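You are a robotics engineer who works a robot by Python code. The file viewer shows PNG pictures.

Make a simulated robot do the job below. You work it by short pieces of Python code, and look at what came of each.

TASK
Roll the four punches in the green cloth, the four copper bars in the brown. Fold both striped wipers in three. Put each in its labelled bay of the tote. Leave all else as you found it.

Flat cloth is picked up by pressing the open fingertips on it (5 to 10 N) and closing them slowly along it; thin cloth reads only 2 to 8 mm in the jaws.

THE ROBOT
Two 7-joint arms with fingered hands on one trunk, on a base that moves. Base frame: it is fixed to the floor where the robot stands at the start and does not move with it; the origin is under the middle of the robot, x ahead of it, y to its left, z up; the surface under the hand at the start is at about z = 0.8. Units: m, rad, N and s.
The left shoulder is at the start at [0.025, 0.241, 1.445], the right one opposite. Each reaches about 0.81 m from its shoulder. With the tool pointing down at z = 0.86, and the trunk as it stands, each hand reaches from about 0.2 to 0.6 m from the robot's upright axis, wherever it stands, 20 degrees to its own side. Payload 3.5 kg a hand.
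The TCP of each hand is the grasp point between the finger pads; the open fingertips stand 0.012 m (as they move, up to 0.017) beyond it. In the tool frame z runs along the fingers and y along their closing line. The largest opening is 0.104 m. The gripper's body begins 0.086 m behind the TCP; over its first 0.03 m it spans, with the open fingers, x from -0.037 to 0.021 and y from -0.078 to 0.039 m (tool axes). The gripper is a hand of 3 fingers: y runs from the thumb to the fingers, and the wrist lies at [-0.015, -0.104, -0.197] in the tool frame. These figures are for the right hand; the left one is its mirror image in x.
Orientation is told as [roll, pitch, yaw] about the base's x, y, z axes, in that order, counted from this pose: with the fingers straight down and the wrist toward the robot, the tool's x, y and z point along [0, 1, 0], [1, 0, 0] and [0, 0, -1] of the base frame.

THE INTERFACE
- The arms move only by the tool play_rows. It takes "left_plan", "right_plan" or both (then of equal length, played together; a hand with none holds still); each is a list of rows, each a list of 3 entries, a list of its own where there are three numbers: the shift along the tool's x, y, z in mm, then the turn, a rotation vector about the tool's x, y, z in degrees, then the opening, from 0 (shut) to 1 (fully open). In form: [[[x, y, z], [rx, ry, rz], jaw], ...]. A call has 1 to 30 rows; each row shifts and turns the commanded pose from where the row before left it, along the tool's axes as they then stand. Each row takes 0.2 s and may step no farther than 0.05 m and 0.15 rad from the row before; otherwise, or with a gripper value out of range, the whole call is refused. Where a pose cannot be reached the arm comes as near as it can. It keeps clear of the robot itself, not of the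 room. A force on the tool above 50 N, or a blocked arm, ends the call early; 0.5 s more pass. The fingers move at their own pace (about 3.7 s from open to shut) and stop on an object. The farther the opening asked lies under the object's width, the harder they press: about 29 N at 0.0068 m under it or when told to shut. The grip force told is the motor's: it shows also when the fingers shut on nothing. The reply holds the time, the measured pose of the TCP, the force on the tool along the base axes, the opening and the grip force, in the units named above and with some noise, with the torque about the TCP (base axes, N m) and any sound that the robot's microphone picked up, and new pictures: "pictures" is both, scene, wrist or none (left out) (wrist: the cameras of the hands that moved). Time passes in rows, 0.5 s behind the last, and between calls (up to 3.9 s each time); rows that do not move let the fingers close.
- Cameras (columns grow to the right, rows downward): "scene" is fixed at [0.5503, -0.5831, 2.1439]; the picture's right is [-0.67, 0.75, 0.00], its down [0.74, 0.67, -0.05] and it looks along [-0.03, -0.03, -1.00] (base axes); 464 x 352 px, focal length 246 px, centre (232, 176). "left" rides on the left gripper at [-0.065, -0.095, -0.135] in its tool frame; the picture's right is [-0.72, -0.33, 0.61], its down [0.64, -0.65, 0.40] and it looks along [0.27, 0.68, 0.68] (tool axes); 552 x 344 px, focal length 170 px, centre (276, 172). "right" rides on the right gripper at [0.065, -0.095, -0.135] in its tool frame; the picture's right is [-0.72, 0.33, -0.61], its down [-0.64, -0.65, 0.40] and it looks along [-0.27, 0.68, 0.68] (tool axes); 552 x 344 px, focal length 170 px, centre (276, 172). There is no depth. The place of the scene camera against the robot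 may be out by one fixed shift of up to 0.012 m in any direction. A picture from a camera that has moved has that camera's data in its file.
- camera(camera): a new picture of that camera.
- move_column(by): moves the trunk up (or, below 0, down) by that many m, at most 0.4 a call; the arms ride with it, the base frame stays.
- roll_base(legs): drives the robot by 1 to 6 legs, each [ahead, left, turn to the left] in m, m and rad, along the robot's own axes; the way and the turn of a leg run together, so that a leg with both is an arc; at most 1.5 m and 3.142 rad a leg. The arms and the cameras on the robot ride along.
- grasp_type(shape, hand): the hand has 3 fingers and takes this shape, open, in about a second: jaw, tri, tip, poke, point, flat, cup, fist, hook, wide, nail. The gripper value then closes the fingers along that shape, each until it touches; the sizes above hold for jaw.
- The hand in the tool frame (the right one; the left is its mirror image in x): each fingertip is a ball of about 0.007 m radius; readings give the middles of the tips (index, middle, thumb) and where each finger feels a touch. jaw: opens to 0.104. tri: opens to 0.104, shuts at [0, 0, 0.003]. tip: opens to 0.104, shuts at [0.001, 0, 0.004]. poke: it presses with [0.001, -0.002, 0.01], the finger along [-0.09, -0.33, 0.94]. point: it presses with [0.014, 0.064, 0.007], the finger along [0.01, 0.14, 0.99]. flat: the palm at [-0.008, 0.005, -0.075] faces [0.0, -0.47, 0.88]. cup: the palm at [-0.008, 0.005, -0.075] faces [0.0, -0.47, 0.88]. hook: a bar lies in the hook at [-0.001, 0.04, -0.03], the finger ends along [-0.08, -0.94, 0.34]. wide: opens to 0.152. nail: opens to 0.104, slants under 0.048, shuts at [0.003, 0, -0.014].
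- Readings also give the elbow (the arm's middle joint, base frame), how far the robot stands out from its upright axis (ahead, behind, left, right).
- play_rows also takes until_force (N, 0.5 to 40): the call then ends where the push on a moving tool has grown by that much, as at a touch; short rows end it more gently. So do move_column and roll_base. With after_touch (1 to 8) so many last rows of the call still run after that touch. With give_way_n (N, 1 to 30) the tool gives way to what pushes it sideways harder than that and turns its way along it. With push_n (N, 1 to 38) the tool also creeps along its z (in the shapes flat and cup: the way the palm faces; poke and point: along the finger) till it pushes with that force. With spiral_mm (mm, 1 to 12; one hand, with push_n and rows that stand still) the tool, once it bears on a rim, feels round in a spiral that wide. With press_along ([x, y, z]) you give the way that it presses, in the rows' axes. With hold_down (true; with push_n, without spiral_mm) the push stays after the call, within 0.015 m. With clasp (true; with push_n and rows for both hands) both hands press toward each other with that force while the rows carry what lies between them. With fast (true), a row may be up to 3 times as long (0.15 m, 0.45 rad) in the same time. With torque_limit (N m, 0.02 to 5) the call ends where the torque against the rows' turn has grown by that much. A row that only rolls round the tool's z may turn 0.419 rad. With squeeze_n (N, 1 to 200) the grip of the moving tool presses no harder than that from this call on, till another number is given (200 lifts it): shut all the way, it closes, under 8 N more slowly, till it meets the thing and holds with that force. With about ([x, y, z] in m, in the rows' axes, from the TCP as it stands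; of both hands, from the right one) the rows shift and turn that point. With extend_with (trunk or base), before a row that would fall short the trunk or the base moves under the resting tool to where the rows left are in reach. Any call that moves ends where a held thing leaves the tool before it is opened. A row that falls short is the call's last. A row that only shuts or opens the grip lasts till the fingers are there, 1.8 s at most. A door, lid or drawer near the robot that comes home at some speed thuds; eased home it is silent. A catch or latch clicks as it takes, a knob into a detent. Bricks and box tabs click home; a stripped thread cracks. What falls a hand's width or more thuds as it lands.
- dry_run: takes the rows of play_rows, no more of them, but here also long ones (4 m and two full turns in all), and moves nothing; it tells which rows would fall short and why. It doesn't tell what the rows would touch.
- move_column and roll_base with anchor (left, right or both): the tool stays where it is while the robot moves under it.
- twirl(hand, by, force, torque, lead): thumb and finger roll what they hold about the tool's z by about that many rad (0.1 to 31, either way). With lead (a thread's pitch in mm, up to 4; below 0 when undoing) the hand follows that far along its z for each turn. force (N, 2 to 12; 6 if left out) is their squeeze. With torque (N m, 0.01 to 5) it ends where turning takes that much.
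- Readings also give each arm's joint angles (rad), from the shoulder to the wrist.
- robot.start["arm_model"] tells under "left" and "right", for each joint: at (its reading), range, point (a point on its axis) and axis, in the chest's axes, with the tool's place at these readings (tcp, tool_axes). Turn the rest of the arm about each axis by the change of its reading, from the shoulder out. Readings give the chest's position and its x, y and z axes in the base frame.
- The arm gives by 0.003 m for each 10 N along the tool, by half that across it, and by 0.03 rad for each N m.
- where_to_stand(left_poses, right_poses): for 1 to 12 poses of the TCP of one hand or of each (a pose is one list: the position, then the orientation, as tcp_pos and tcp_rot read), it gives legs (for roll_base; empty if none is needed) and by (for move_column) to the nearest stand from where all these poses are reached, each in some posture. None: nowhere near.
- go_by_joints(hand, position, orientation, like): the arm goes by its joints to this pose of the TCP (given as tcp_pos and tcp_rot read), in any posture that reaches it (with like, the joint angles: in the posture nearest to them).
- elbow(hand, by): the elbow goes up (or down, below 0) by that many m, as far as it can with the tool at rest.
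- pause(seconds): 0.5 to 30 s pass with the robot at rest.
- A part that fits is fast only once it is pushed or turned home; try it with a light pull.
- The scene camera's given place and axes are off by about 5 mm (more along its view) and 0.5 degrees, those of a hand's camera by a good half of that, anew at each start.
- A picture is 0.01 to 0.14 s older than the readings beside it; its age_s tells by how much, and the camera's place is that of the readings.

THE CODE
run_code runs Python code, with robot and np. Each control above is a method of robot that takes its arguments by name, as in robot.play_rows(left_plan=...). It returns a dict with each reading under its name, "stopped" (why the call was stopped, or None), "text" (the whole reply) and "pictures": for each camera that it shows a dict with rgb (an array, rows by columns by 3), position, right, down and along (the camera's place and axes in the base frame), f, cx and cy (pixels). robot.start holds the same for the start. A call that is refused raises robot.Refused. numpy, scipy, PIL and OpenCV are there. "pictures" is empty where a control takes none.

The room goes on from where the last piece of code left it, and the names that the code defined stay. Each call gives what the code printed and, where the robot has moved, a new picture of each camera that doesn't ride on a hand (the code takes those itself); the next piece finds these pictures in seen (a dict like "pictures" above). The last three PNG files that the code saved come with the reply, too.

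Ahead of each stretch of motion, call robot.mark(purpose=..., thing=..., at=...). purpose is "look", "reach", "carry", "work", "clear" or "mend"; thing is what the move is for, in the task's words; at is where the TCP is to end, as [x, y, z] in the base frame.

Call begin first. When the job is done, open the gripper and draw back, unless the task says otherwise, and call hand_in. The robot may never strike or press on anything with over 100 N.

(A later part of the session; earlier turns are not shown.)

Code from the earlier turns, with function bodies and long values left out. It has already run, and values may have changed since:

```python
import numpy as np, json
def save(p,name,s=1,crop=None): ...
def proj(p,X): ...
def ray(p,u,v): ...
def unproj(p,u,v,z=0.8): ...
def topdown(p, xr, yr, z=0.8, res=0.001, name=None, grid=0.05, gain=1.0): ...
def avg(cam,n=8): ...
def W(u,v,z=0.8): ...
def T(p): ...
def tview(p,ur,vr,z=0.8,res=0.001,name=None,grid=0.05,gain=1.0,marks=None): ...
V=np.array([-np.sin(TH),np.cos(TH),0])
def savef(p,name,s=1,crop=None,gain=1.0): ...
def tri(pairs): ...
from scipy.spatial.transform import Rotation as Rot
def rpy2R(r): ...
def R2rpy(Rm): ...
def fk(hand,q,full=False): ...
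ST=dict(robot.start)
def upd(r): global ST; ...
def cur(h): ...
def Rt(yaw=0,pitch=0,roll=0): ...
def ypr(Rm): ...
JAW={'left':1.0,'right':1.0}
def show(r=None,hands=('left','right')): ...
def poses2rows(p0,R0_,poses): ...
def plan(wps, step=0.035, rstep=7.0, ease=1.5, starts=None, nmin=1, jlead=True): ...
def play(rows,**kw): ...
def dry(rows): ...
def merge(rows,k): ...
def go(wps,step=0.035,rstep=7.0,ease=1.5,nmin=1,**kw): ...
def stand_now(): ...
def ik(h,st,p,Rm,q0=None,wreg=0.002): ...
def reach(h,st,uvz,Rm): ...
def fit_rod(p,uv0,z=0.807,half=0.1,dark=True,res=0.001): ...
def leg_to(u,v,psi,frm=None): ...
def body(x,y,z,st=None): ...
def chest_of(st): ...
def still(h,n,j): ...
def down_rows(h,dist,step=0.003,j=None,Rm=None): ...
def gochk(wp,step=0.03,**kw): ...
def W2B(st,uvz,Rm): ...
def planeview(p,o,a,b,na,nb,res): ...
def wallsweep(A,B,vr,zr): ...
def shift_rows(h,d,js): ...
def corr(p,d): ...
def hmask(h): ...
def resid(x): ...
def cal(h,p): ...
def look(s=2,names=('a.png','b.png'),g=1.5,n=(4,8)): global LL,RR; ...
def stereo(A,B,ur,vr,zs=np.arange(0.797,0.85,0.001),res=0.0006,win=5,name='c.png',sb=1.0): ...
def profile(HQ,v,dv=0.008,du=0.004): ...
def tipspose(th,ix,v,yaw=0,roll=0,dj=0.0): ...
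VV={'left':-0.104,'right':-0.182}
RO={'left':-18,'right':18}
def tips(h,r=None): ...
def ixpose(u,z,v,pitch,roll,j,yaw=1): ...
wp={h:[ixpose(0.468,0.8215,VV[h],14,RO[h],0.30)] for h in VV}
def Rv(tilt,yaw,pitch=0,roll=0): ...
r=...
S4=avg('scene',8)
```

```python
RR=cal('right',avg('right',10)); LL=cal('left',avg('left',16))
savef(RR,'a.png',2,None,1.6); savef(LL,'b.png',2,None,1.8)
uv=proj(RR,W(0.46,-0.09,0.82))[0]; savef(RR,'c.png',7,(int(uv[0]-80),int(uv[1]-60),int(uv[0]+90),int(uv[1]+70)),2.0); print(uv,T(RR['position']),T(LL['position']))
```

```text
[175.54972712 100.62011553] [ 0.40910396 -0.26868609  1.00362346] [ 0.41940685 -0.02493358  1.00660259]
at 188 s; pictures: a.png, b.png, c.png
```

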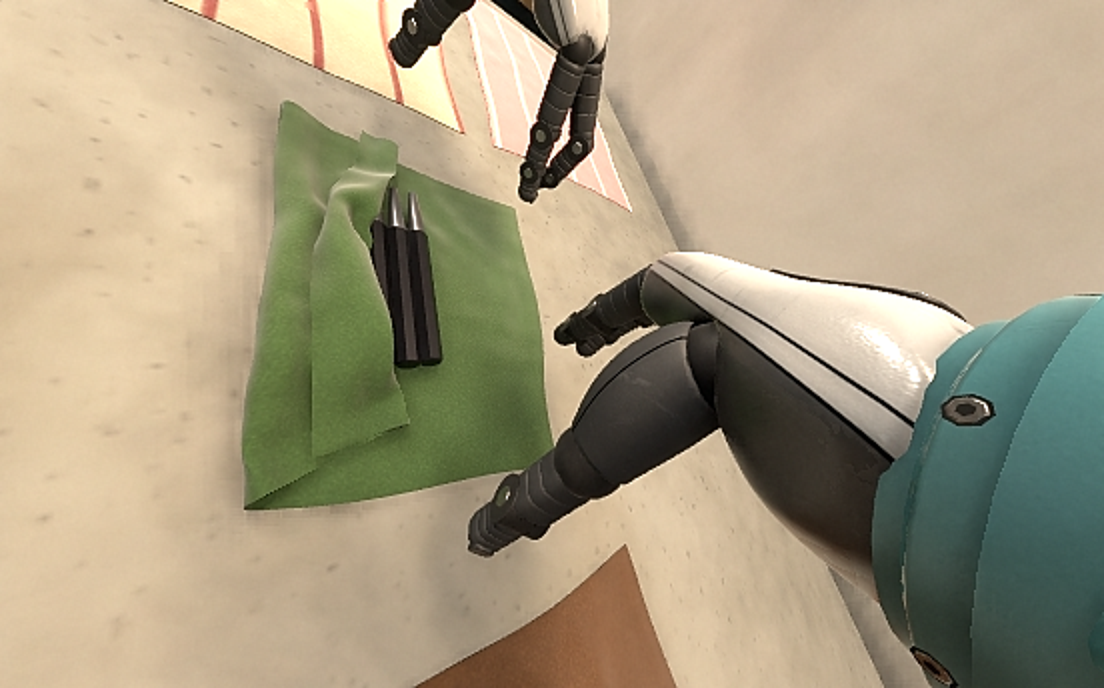

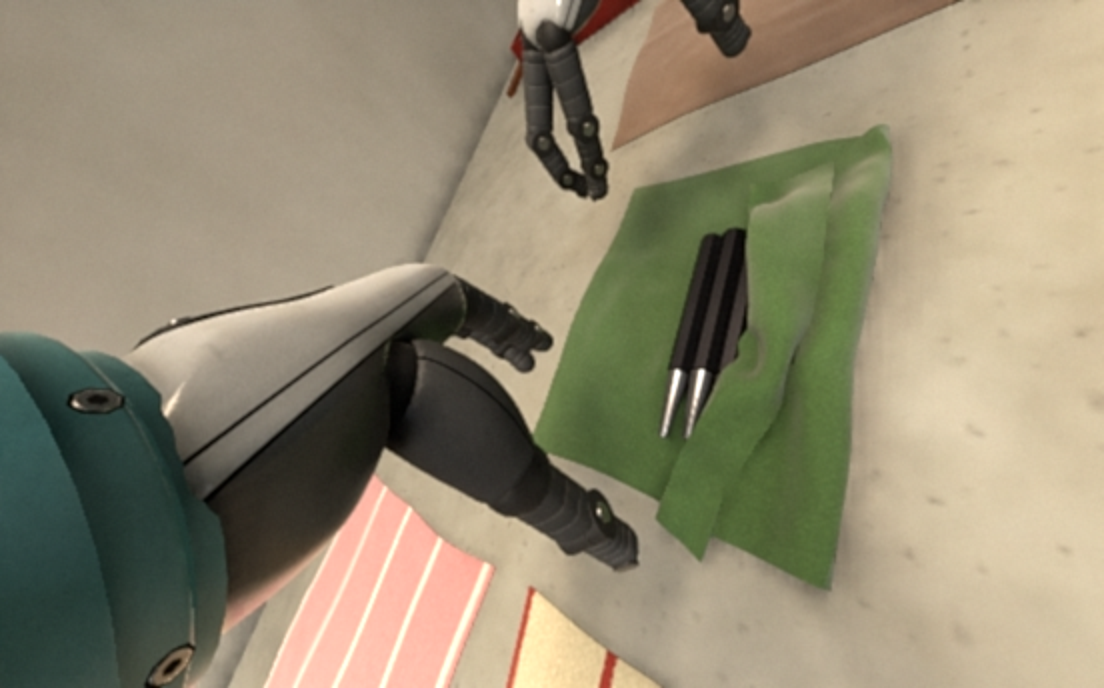

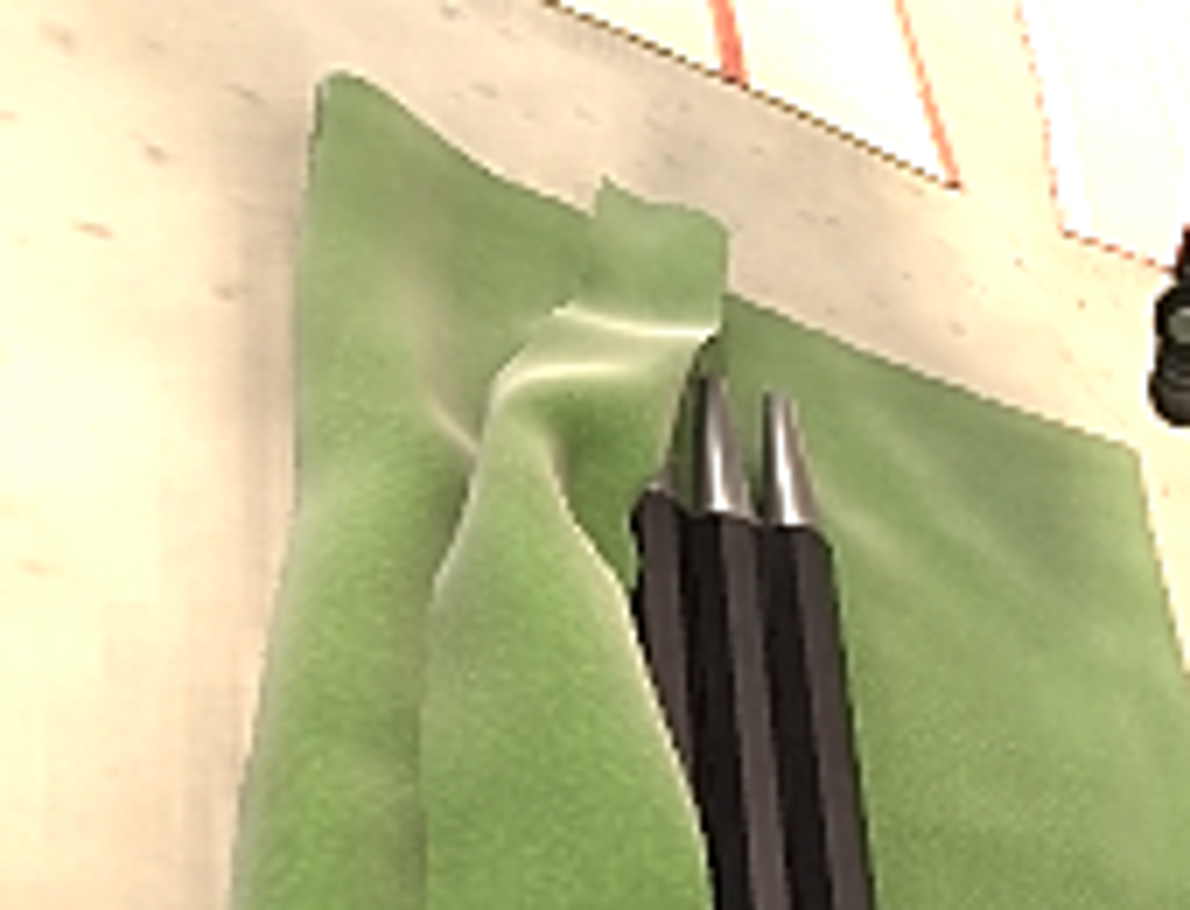

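```python
wp={'right':[((0.555,-0.236,0.845),Rt(68),0.49),((0.564,-0.2345,0.819),Rt(72),0.49)],'left':[((0.575,-0.068,0.845),Rt(-75),0.49),((0.586,-0.072,0.819),Rt(-80),0.49)]}
rows,PO=plan(wp,step=0.01,rstep=4,nmin=10); print(dry(rows)['text'])
# whole carry, for reach only
st={h:PO[h][-1] for h in PO}
wp2={'right':[((0.50,-0.215,0.90),Rv(-5,72),0),((0.455,-0.205,0.935),Rv(-12,72),0),((0.37,-0.20,0.90),Rv(-25,72),0),((0.315,-0.20,0.83),Rv(-35,72),0)],
     'left':[((0.515,-0.07,0.90),Rv(-5,-80),0),((0.465,-0.06,0.945),Rv(-12,-80),0),((0.375,-0.055,0.905),Rv(-25,-80),0),((0.315,-0.05,0.83),Rv(-35,-80),0)]}
rows2,_=plan(wp2,step=0.03,starts=st); print(dry({h:rows[h]+rows2[h] for h in rows})['text'])
```

```text
every row is in reach
left fingertips at the last pose, as now bent (base frame): [[0.526, -0.293, 0.815], [0.543, -0.294, 0.815], [0.546, -0.182, 0.818]]
right fingertips at the last pose, as now bent (base frame): [[0.496, -0.342, 0.815], [0.513, -0.348, 0.815], [0.436, -0.438, 0.817]]
every row is in reach
left fingertips at the last pose, as now bent (base frame): [[0.275, -0.193, 0.829], [0.289, -0.193, 0.838], [0.296, -0.082, 0.823]]
right fingertips at the last pose, as now bent (base frame): [[0.268, -0.236, 0.833], [0.282, -0.241, 0.844], [0.212, -0.333, 0.818]]
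at 188 s; pictures: scene
```

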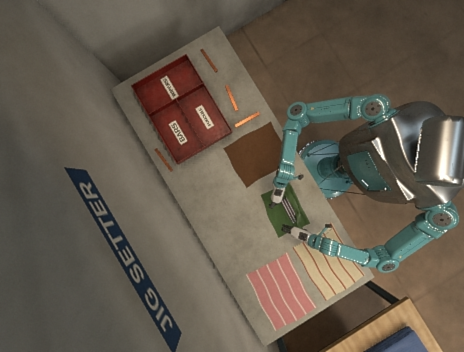

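```python
def trows(d,js): return [[[float(x)*1000/len(js) for x in d],[0,0,0],float(j)] for j in js]
r=play(rows); show(r)
robot.mark(purpose='work',thing='pinch the far corners of the green cloth',at=list(W(0.567,-0.225,0.811)))
HS=('left','right')
r=play({h:trows((0,0,0.006),[0.49]*2)+still(h,3,0.49) for h in HS},push_n=9,squeeze_n=18); show(r)
js=list(np.linspace(0.49,0.21,8)[1:])
r=play({h:trows((0,0.008,0),js) for h in HS},push_n=9); show(r); print(ST['right_fingertips'],ST['left_fingertips'])
look()
```

```text
stopped: None clock 191.3
left uvz [ 0.5861 -0.0713  0.819 ] ypr [-80.    0.4   0. ] F [-0.6 -0.4  0. ] w 0.0559 g 0.1 elbow [0.32 0.13 1.05]
right uvz [ 0.5633 -0.2344  0.8192] ypr [72.3 -0.1  0.2] F [-0.4  0.8  0.1] w 0.0578 g 3.0 elbow [ 0.29 -0.46  1.03]
stopped: None clock 192.9
left uvz [ 0.5869 -0.0744  0.8122] ypr [-80.   -0.3   0.3] F [-0.5 -2.1  7.9] w 0.0413 g 1.3 elbow [0.32 0.13 1.05]
right uvz [ 0.564  -0.2312  0.812 ] ypr [72.3 -0.5 -0. ] F [0.5 3.8 8.7] w 0.0402 g 1.4 elbow [ 0.29 -0.45  1.03]
stopped: None clock 194.8
left uvz [ 0.5877 -0.0834  0.811 ] ypr [-80.   -0.6   0.1] F [-0.9 -4.5  7.2] w 0.0181 g 3.6 elbow [0.33 0.12 1.05]
right uvz [ 0.5664 -0.2226  0.8107] ypr [72.3 -1.   0.1] F [0.4 4.3 9.1] w 0.0173 g 3.9 elbow [ 0.29 -0.44  1.03]
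[[0.006, 0.0167, 0.0027], [-0.0113, 0.0132, 0.0024], [0.0008, -0.0053, -0.0001]] [[-0.0064, 0.0151, 0.0033], [0.0114, 0.0132, 0.0014], [-0.0003, -0.0055, -0.0011]]
at 195 s; pictures: scene, a.png, b.png
```

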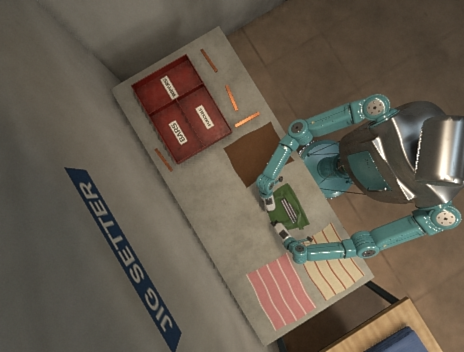

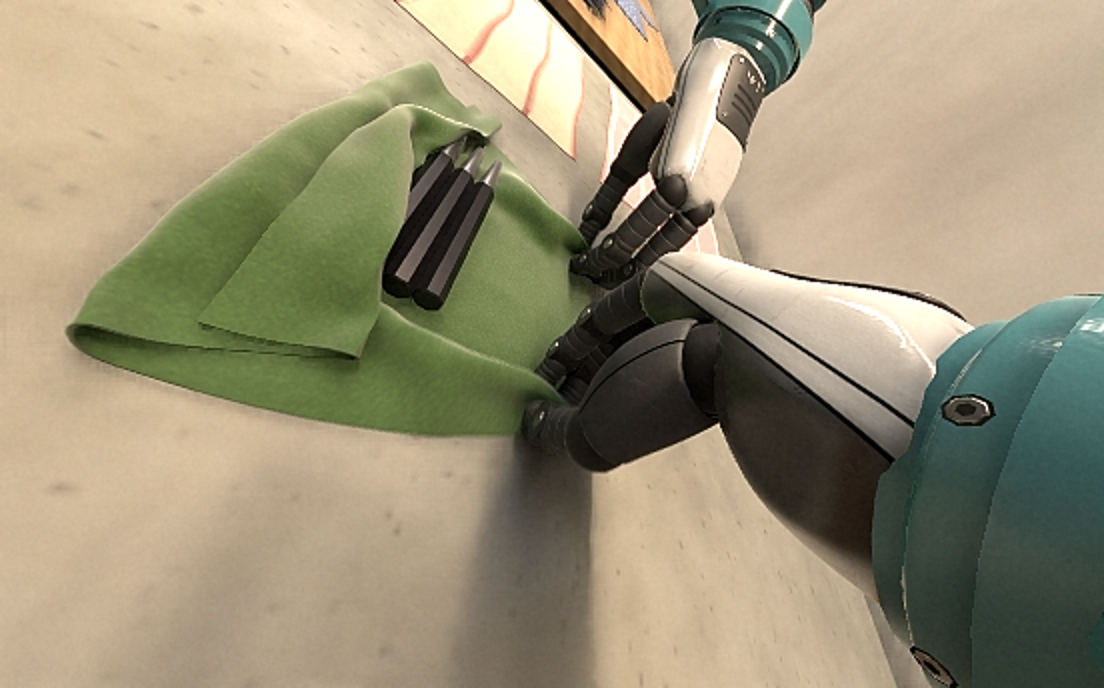

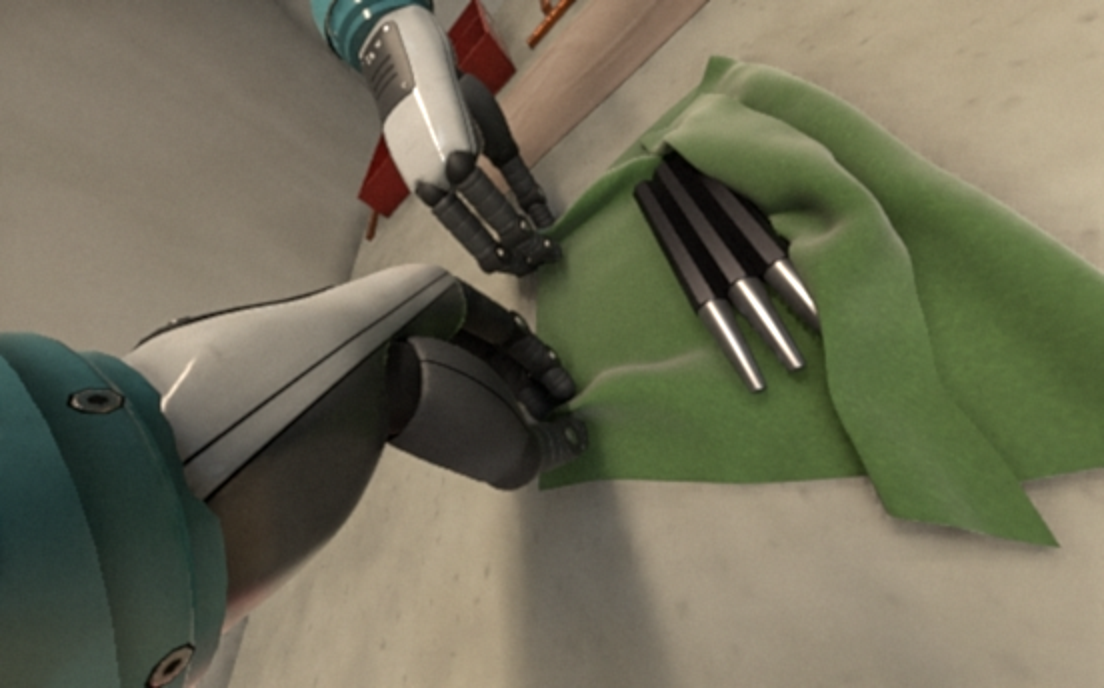

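```python
js=[0.14,0.10,0.06,0.0,0.0]
r=play({h:trows((0,0.0,0),js) for h in HS},push_n=8,squeeze_n=20); show(r); print(ST['right_fingertips'],ST['left_fingertips'])
robot.mark(purpose='work',thing='wrap the far end of the green cloth over the punches',at=list(W(0.33,-0.20,0.825)))
wp2={'right':[((0.560,-0.222,0.835),Rv(0,72),0),((0.525,-0.215,0.872),Rv(-4,72),0),((0.497,-0.21,0.885),Rv(-8,72),0)],
     'left':[((0.583,-0.080,0.84),Rv(0,-80),0),((0.54,-0.07,0.885),Rv(-4,-80),0),((0.505,-0.062,0.898),Rv(-8,-80),0)]}
r=gochk(wp2,step=0.012); show(r); print(ST['right_fingertips'],ST['left_fingertips'])
look()
```

```text
stopped: None clock 196.9
left uvz [ 0.5869 -0.0836  0.8117] ypr [-80.1  -0.6   0.1] F [-0.6 -6.2  8. ] w 0.0092 g 20.4 elbow [0.33 0.12 1.05]
right uvz [ 0.5662 -0.2226  0.8118] ypr [72.5 -0.9  0.1] F [-0.4  5.6  9.2] w 0.0095 g 20.2 elbow [ 0.3  -0.44  1.03]
[[0.0047, 0.0138, 0.0047], [-0.0101, 0.01, 0.0031], [0.0007, 0.0004, -0.001]] [[-0.0057, 0.0136, 0.0032], [0.0114, 0.0093, 0.0019], [-0.0003, 0.0009, -0.001]]
stopped: None clock 200.0
left uvz [ 0.5055 -0.0613  0.8919] ypr [-80.4  -1.    7.7] F [-0.4 -5.2 -2. ] w 0.0078 g 20.0 elbow [0.28 0.23 1.03]
right uvz [ 0.4972 -0.2104  0.8793] ypr [71.8 -2.  -7.8] F [1.1 4.6 0.7] w 0.0078 g 19.9 elbow [ 0.26 -0.51  1.02]
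[[0.0064, 0.013, 0.0042], [-0.0111, 0.0109, 0.0046], [0.001, -0.0005, -0.0004]] [[-0.0073, 0.0134, 0.0042], [0.0112, 0.01, 0.0037], [-0.0019, 0.0012, -0.0018]]
at 200 s; pictures: scene, a.png, b.png
```

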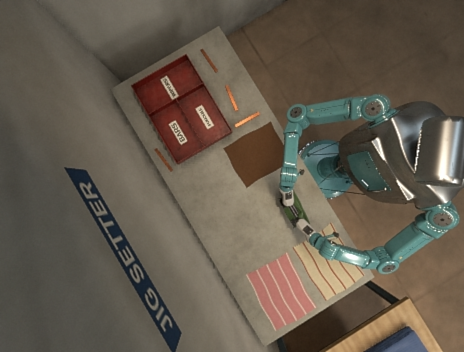

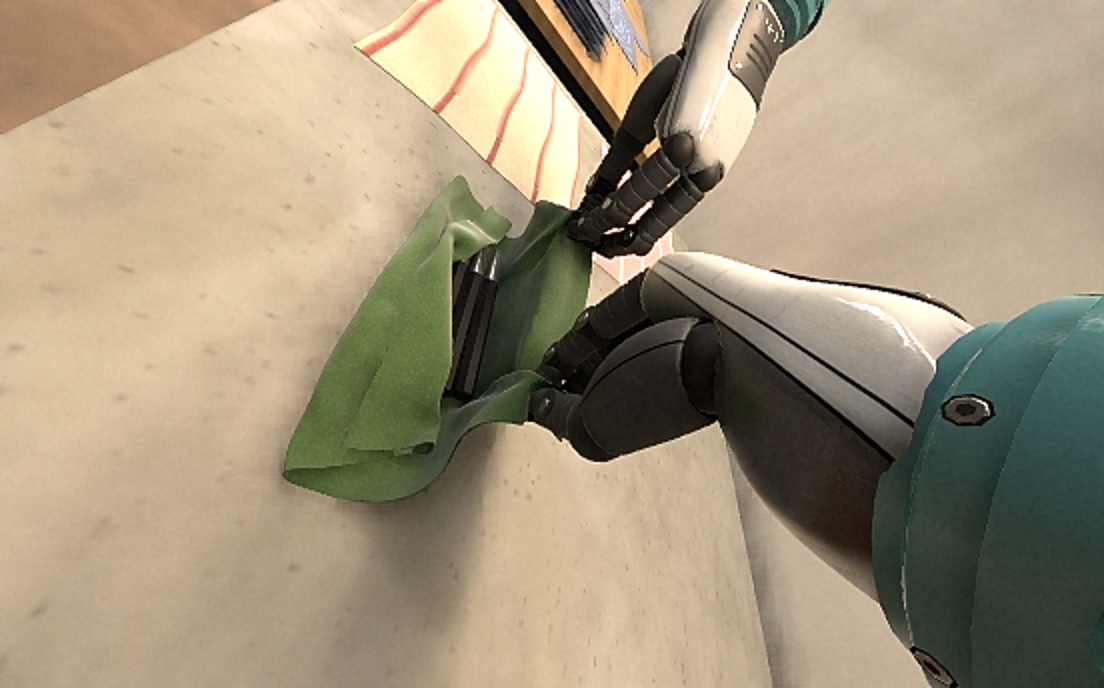

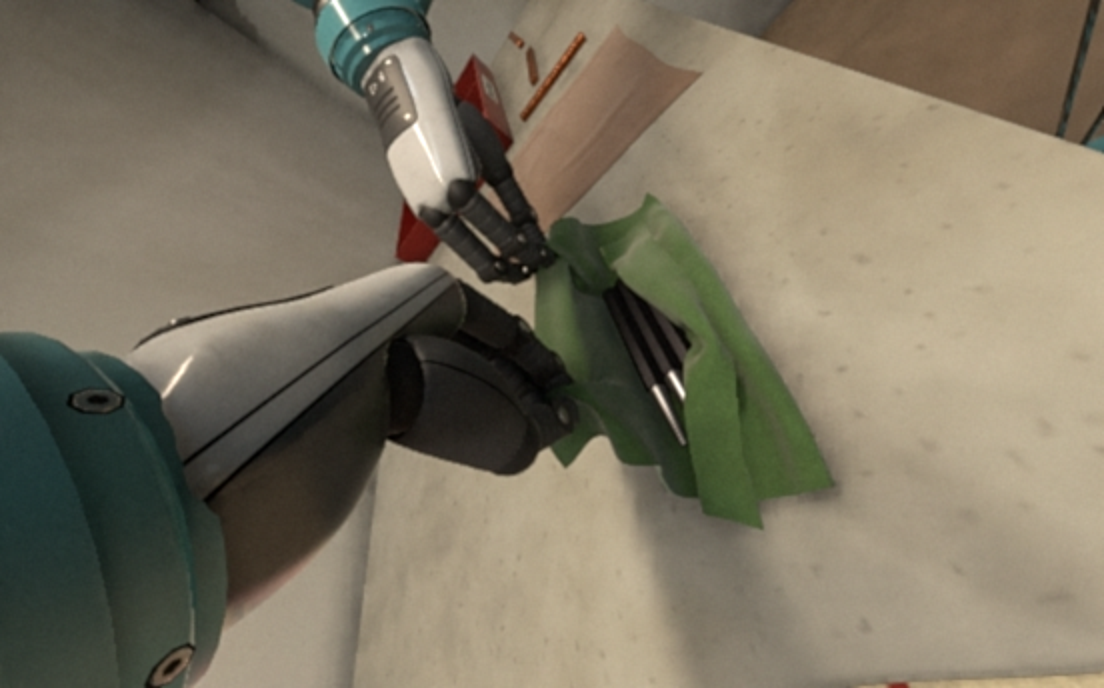

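```python
wp2={'right':[((0.478,-0.203,0.908),Rv(-10,74),0)],
     'left':[((0.484,-0.060,0.920),Rv(-10,-80),0)]}
r=gochk(wp2,step=0.007); show(r)
look()
S4=avg('scene',8); tview(S4,(0.34,0.6),(-0.31,0.03),z=0.808,res=0.0005,name='c.png',gain=1.6,grid=0.02)
```

```text
stopped: None clock 201.9
left uvz [ 0.484  -0.059   0.9197] ypr [-79.9  -1.4   9.8] F [-0.5 -2.7 -2.7] w 0.0065 g 20.3 elbow [0.27 0.25 1.04]
right uvz [ 0.4777 -0.2048  0.9069] ypr [74.2 -2.3 -9.6] F [ 0.9  2.3 -0.1] w 0.0076 g 19.6 elbow [ 0.26 -0.52  1.03]
at 204 s; pictures: scene, a.png, b.png, c.png
```

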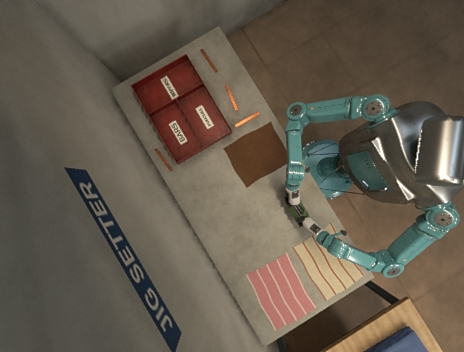

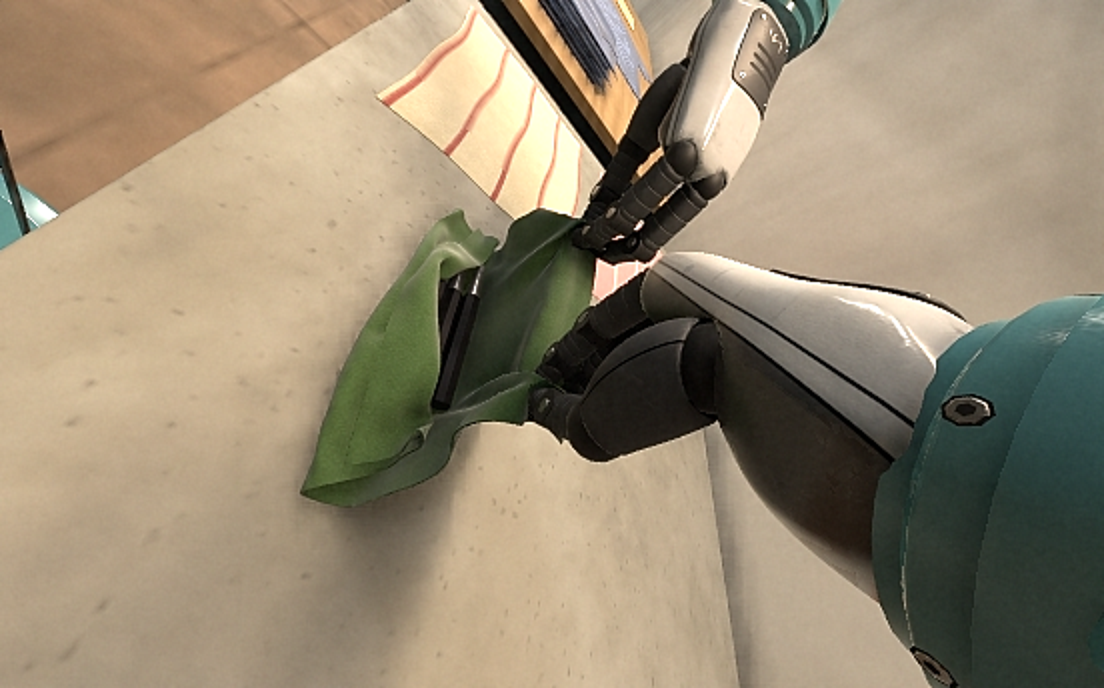

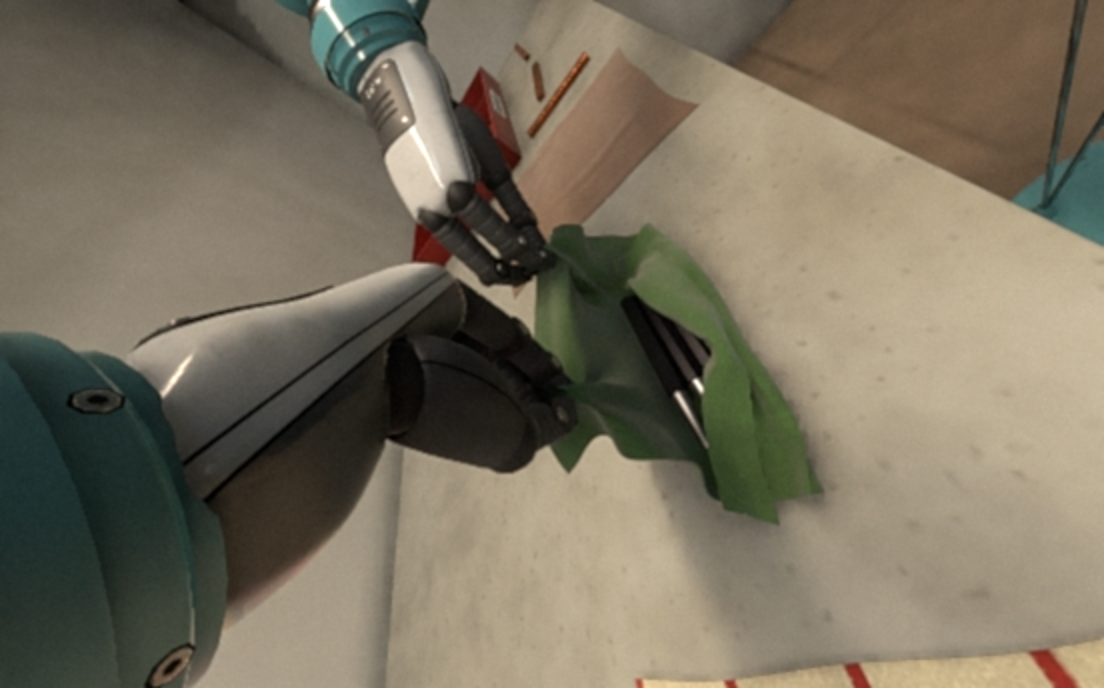

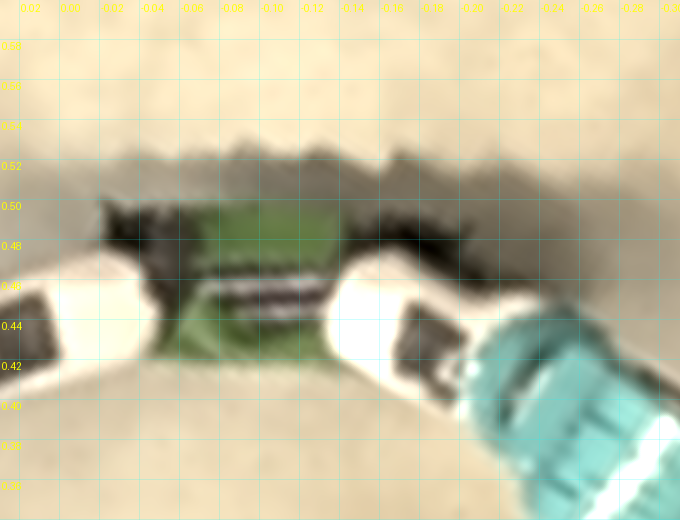

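```python
tview(RR,(0.37,0.53),(-0.29,0.02),z=0.810,res=0.0003,name='a.png',gain=2.0,grid=0.02)
tview(LL,(0.37,0.53),(-0.29,0.02),z=0.810,res=0.0003,name='b.png',gain=2.4,grid=0.02)
savef(RR,'c.png',7,(140,90,300,260),2.4); print(T(RR['position']),T(LL['position']))
```

```text
[ 0.37118838 -0.27820931  1.02070062] [0.38209841 0.02015467 1.03619907]
at 204 s; pictures: a.png, b.png, c.png
```

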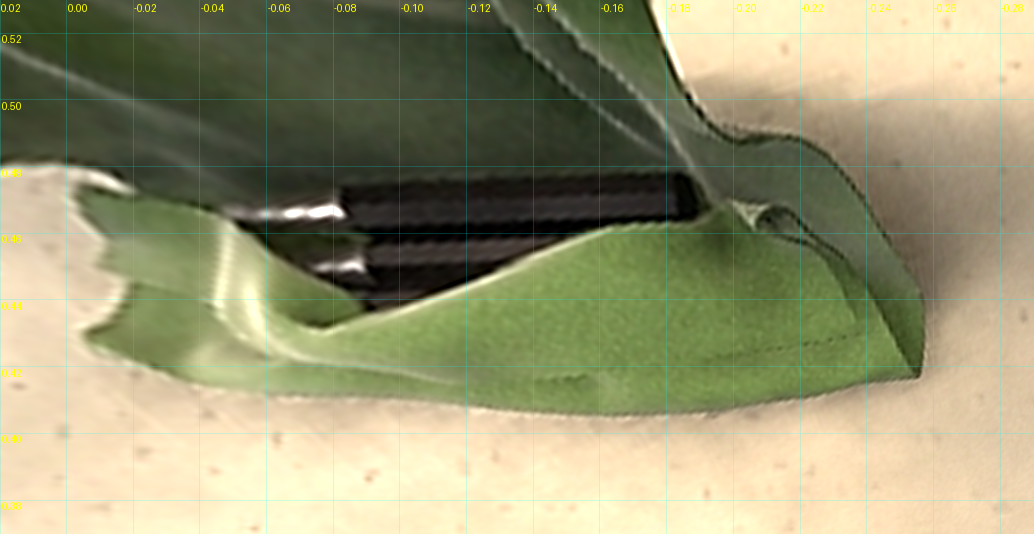

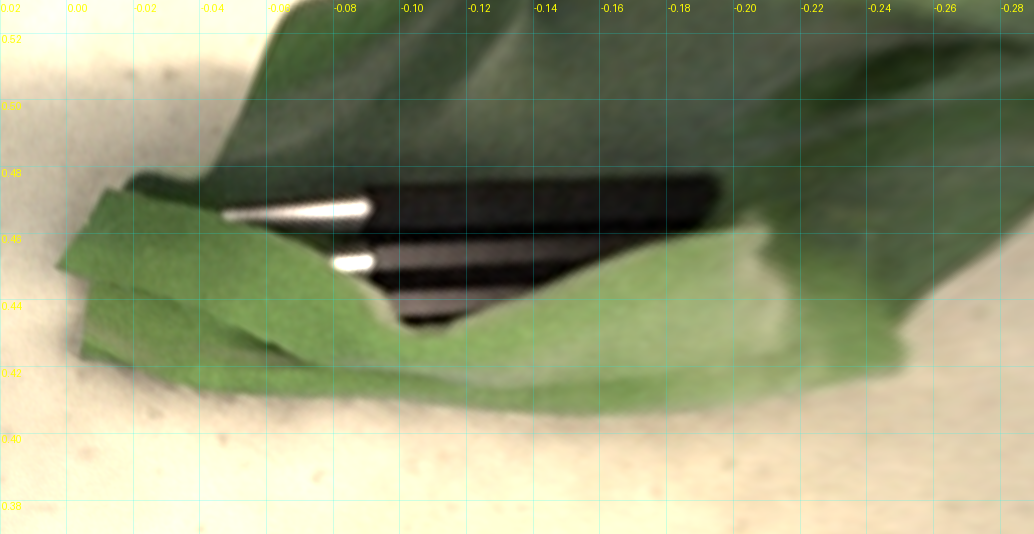

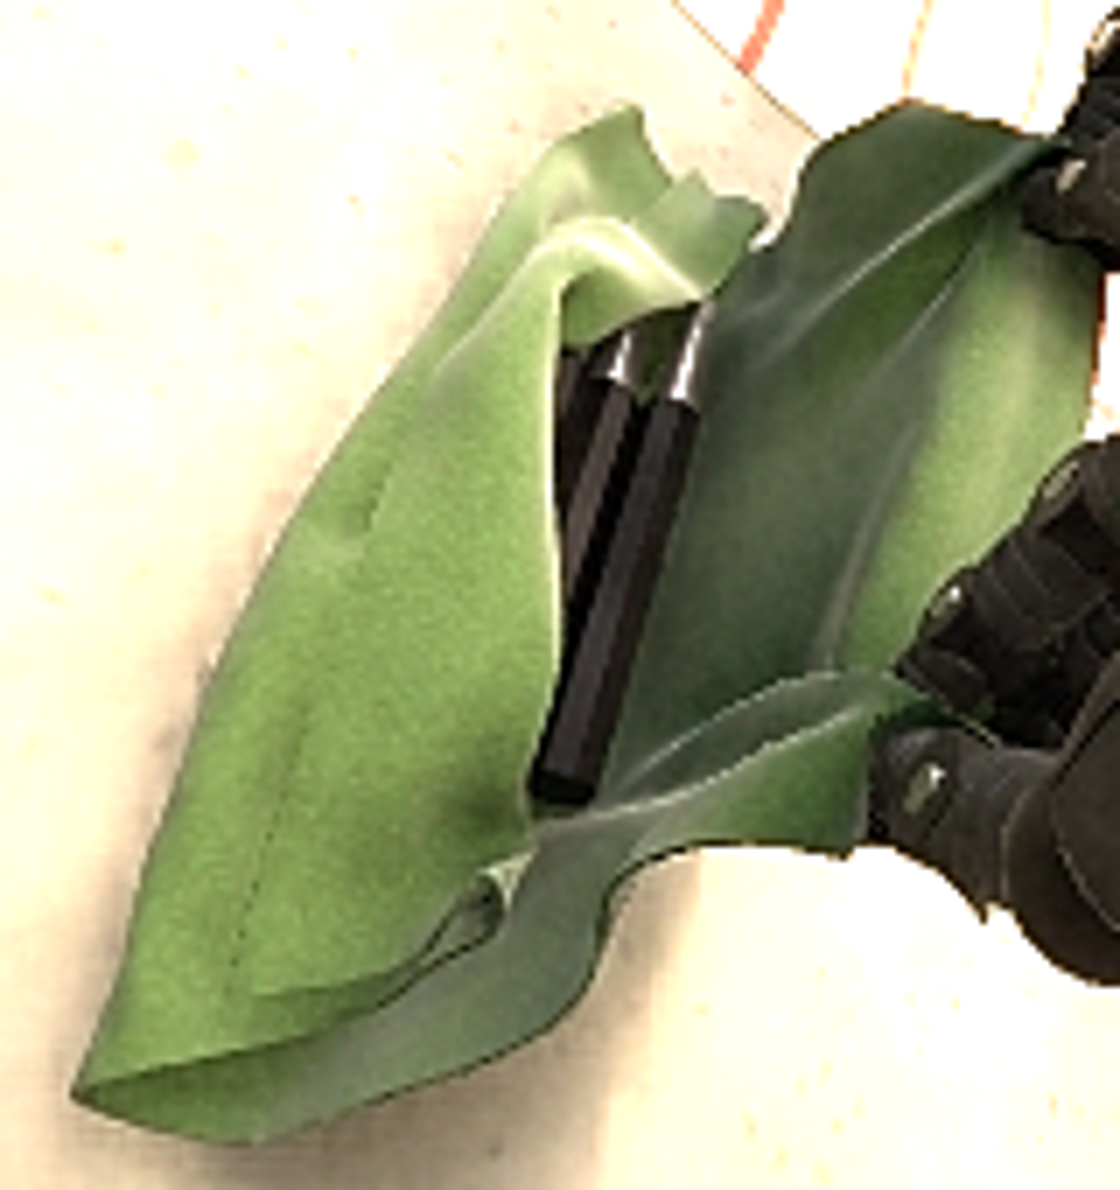

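```python
wp2={'right':[((0.452,-0.202,0.915),Rv(-13,75),0),((0.418,-0.201,0.911),Rv(-17,76),0)],
     'left':[((0.455,-0.058,0.928),Rv(-13,-79),0),((0.416,-0.057,0.923),Rv(-17,-78),0)]}
r=gochk(wp2,step=0.008); show(r)
look()
uv=proj(RR,W(0.44,-0.16,0.84))[0]; savef(RR,'c.png',6,(int(uv[0]-90),int(uv[1]-90),int(uv[0]+90),int(uv[1]+90)),2.4)
```

```text
stopped: None clock 208.4
left uvz [ 0.4166 -0.0563  0.9234] ypr [-78.7  -3.6  16.8] F [ 0.1 -2.  -1.4] w 0.0065 g 20.2 elbow [0.23 0.29 1.02]
right uvz [ 0.418  -0.2012  0.9114] ypr [ 76.4  -4.1 -16.6] F [0.6 0.8 0. ] w 0.0076 g 20.3 elbow [ 0.22 -0.54  1.01]
at 209 s; pictures: scene, a.png, b.png, c.png
```

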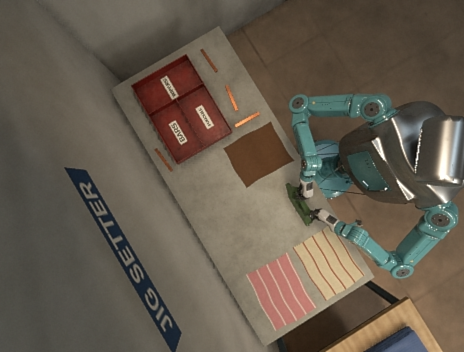

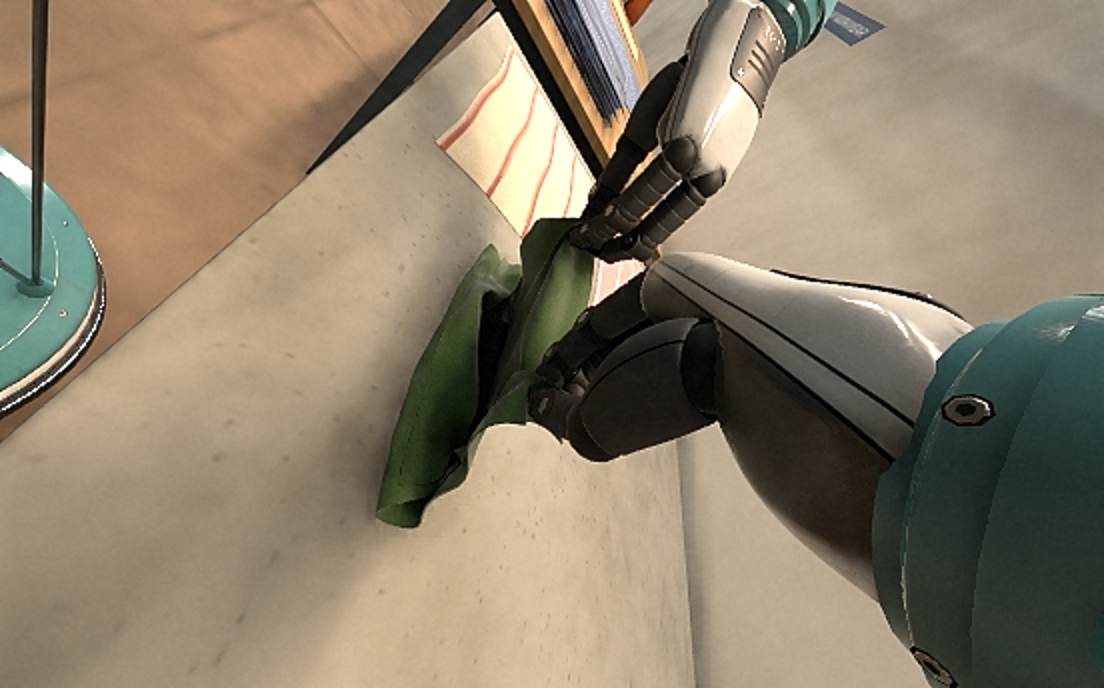

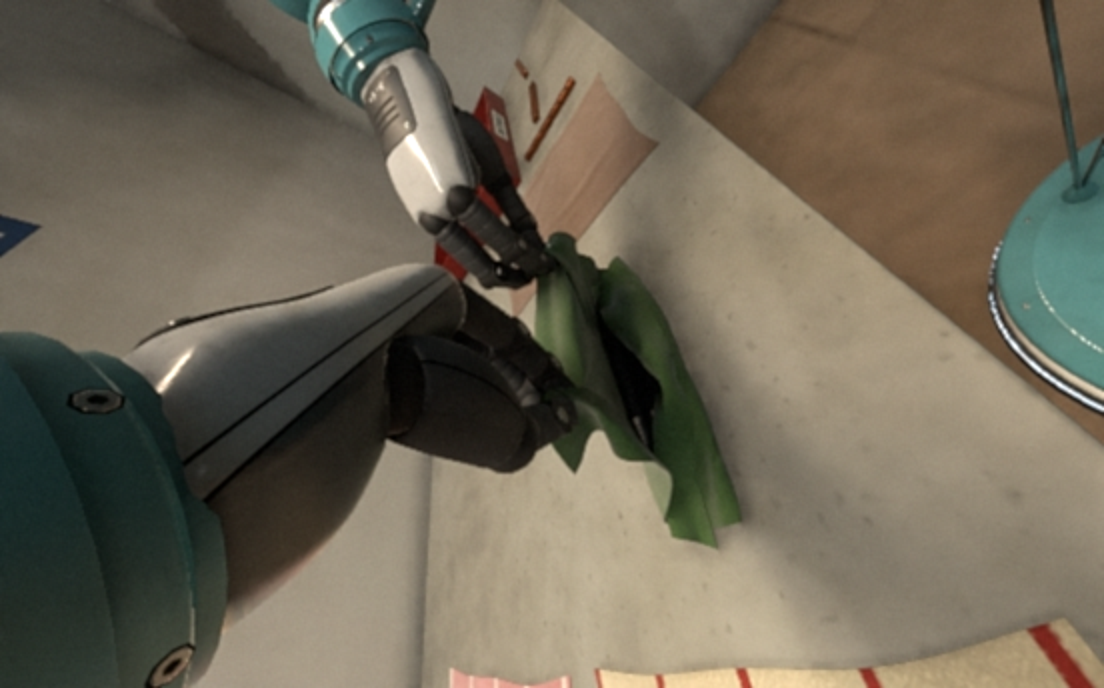

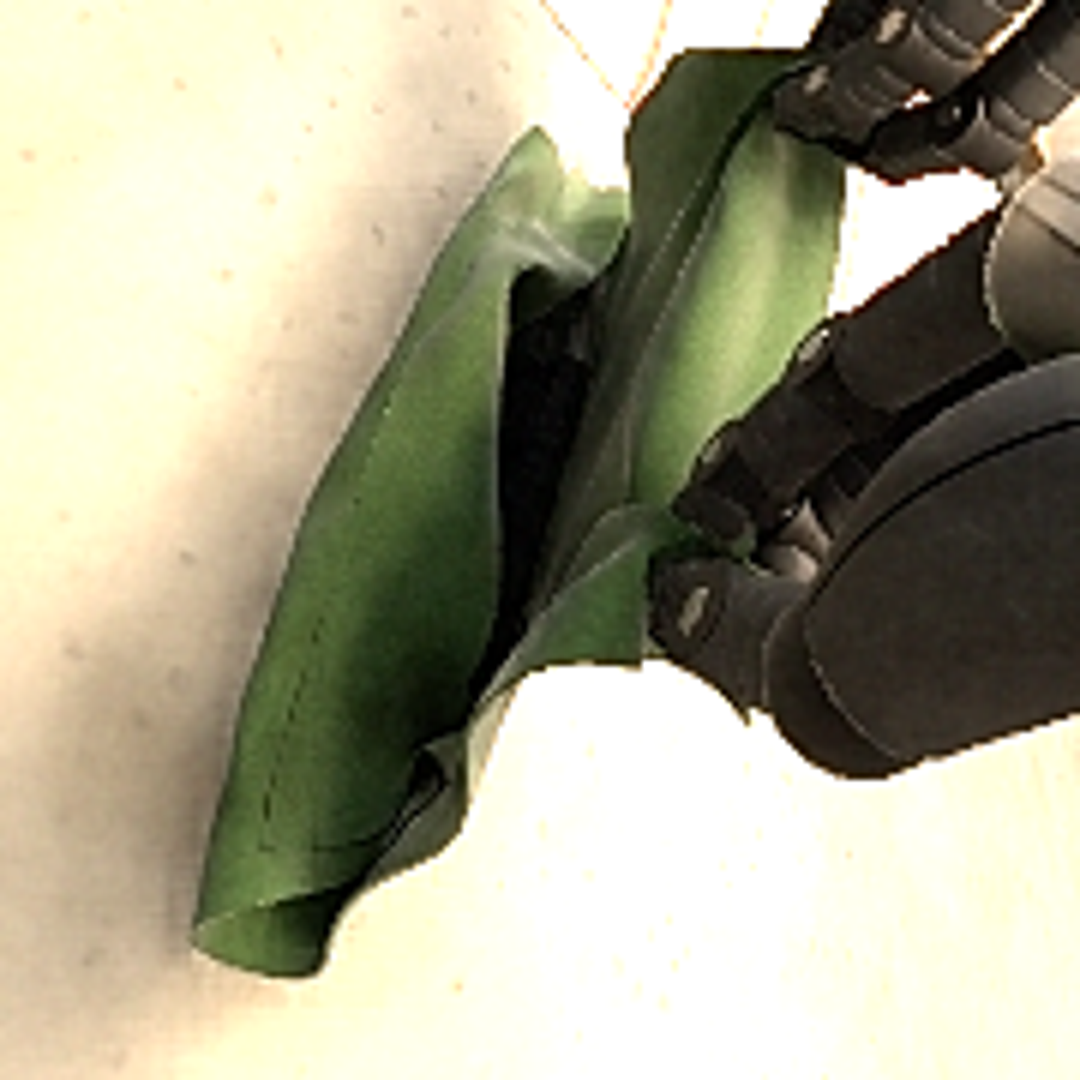

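```python
look(names=None,n=(12,16))
def gam(p,g=0.55):
    q=dict(p); q['rgb']=255*(np.clip(np.asarray(p['rgb']),0,255)/255)**g; return q
tview(gam(RR),(0.36,0.52),(-0.29,0.02),z=0.810,res=0.0003,name='a.png',gain=1.4,grid=0.02)
tview(gam(LL),(0.36,0.52),(-0.29,0.02),z=0.810,res=0.0003,name='b.png',gain=1.6,grid=0.02)
S4=avg('scene',8); tview(S4,(0.34,0.6),(-0.31,0.03),z=0.808,res=0.0005,name='c.png',gain=1.6,grid=0.02); print(T(RR['position']),T(LL['position']))
```

```text
[ 0.30001089 -0.27784577  1.01067801] [0.29867254 0.0215411  1.02481058]
at 211 s; pictures: a.png, b.png, c.png
```

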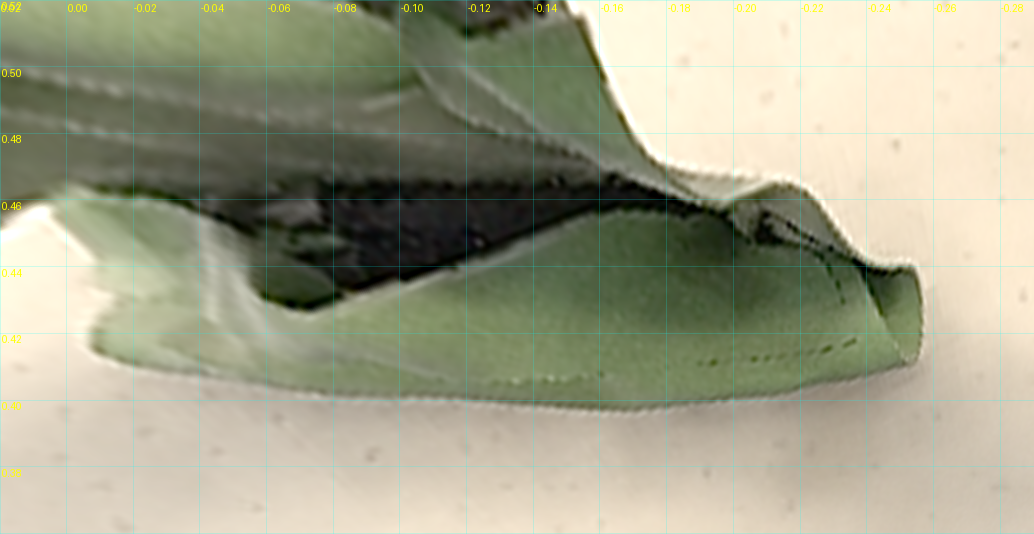

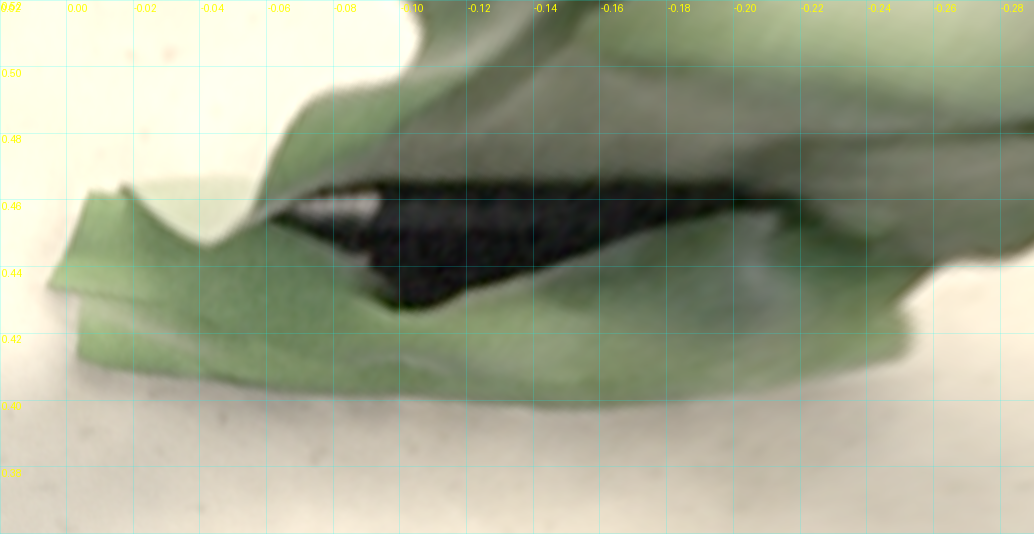

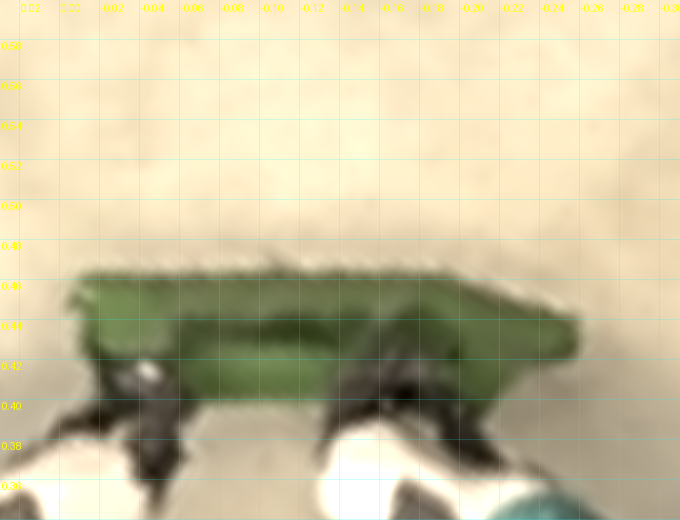

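```python
for tl in (-65,-55,-45):
    wp2={'right':[((0.388,-0.201,0.893),Rv(-17+0.35*(tl+17),78),0),((0.369,-0.201,0.858),Rv(-17+0.75*(tl+17),80),0),((0.369,-0.201,0.827),Rv(tl,82),0)],
         'left':[((0.381,-0.057,0.901),Rv(-17+0.35*(tl+17),-79),0),((0.358,-0.057,0.862),Rv(-17+0.75*(tl+17),-80),0),((0.357,-0.057,0.827),Rv(tl,-82),0)]}
    rows,PO=plan(wp2,step=0.012,rstep=4); print(tl,len(rows['left']),dry(rows)['text'].split('\n')[0])
    p,Rm,_=PO['right'][-1]; print('cam',np.round(T(p+Rm@[0.065,-0.095,-0.135]),3),'wrist',np.round(T(p+Rm@[-0.015,-0.104,-0.197]),3))
```

```text
-65 14 every row is in reach
cam [ 0.214 -0.286  0.814] wrist [ 0.191 -0.306  0.911]
-55 12 every row is in reach
cam [ 0.214 -0.286  0.841] wrist [ 0.208 -0.306  0.94 ]
-45 12 every row is in reach
cam [ 0.219 -0.286  0.868] wrist [ 0.23  -0.306  0.967]
at 211 s; pictures: scene
```

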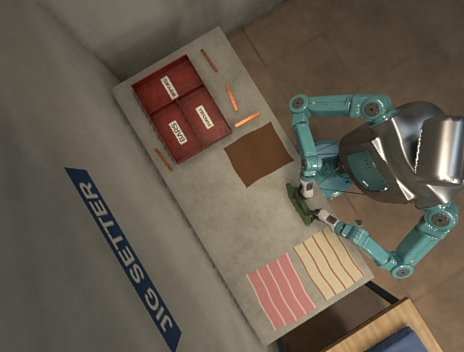

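```python
tl=-60
wp2={'right':[((0.388,-0.201,0.893),Rv(-17+0.35*(tl+17),78),0),((0.369,-0.201,0.858),Rv(-17+0.75*(tl+17),80),0),((0.368,-0.201,0.824),Rv(tl,82),0)],
     'left':[((0.381,-0.057,0.901),Rv(-17+0.35*(tl+17),-79),0),((0.358,-0.057,0.862),Rv(-17+0.75*(tl+17),-80),0),((0.356,-0.057,0.824),Rv(tl,-82),0)]}
r=gochk(wp2,step=0.012,rstep=4); show(r)
look()
S4=avg('scene',8); tview(S4,(0.28,0.54),(-0.31,0.03),z=0.812,res=0.0005,name='c.png',gain=1.6,grid=0.02)
```

```text
stopped: None clock 215.0
left uvz [ 0.3557 -0.0571  0.8252] ypr [-85.7  -6.8  59.8] F [ 0.4 -2.5 -0.8] w 0.0065 g 19.4 elbow [0.06 0.3  0.96]
right uvz [ 0.3677 -0.2009  0.8238] ypr [ 86.   -6.9 -59.5] F [ 4.  -0.9  1.2] w 0.0076 g 20.2 elbow [ 0.07 -0.55  0.95]
at 215 s; pictures: scene, a.png, b.png, c.png
```

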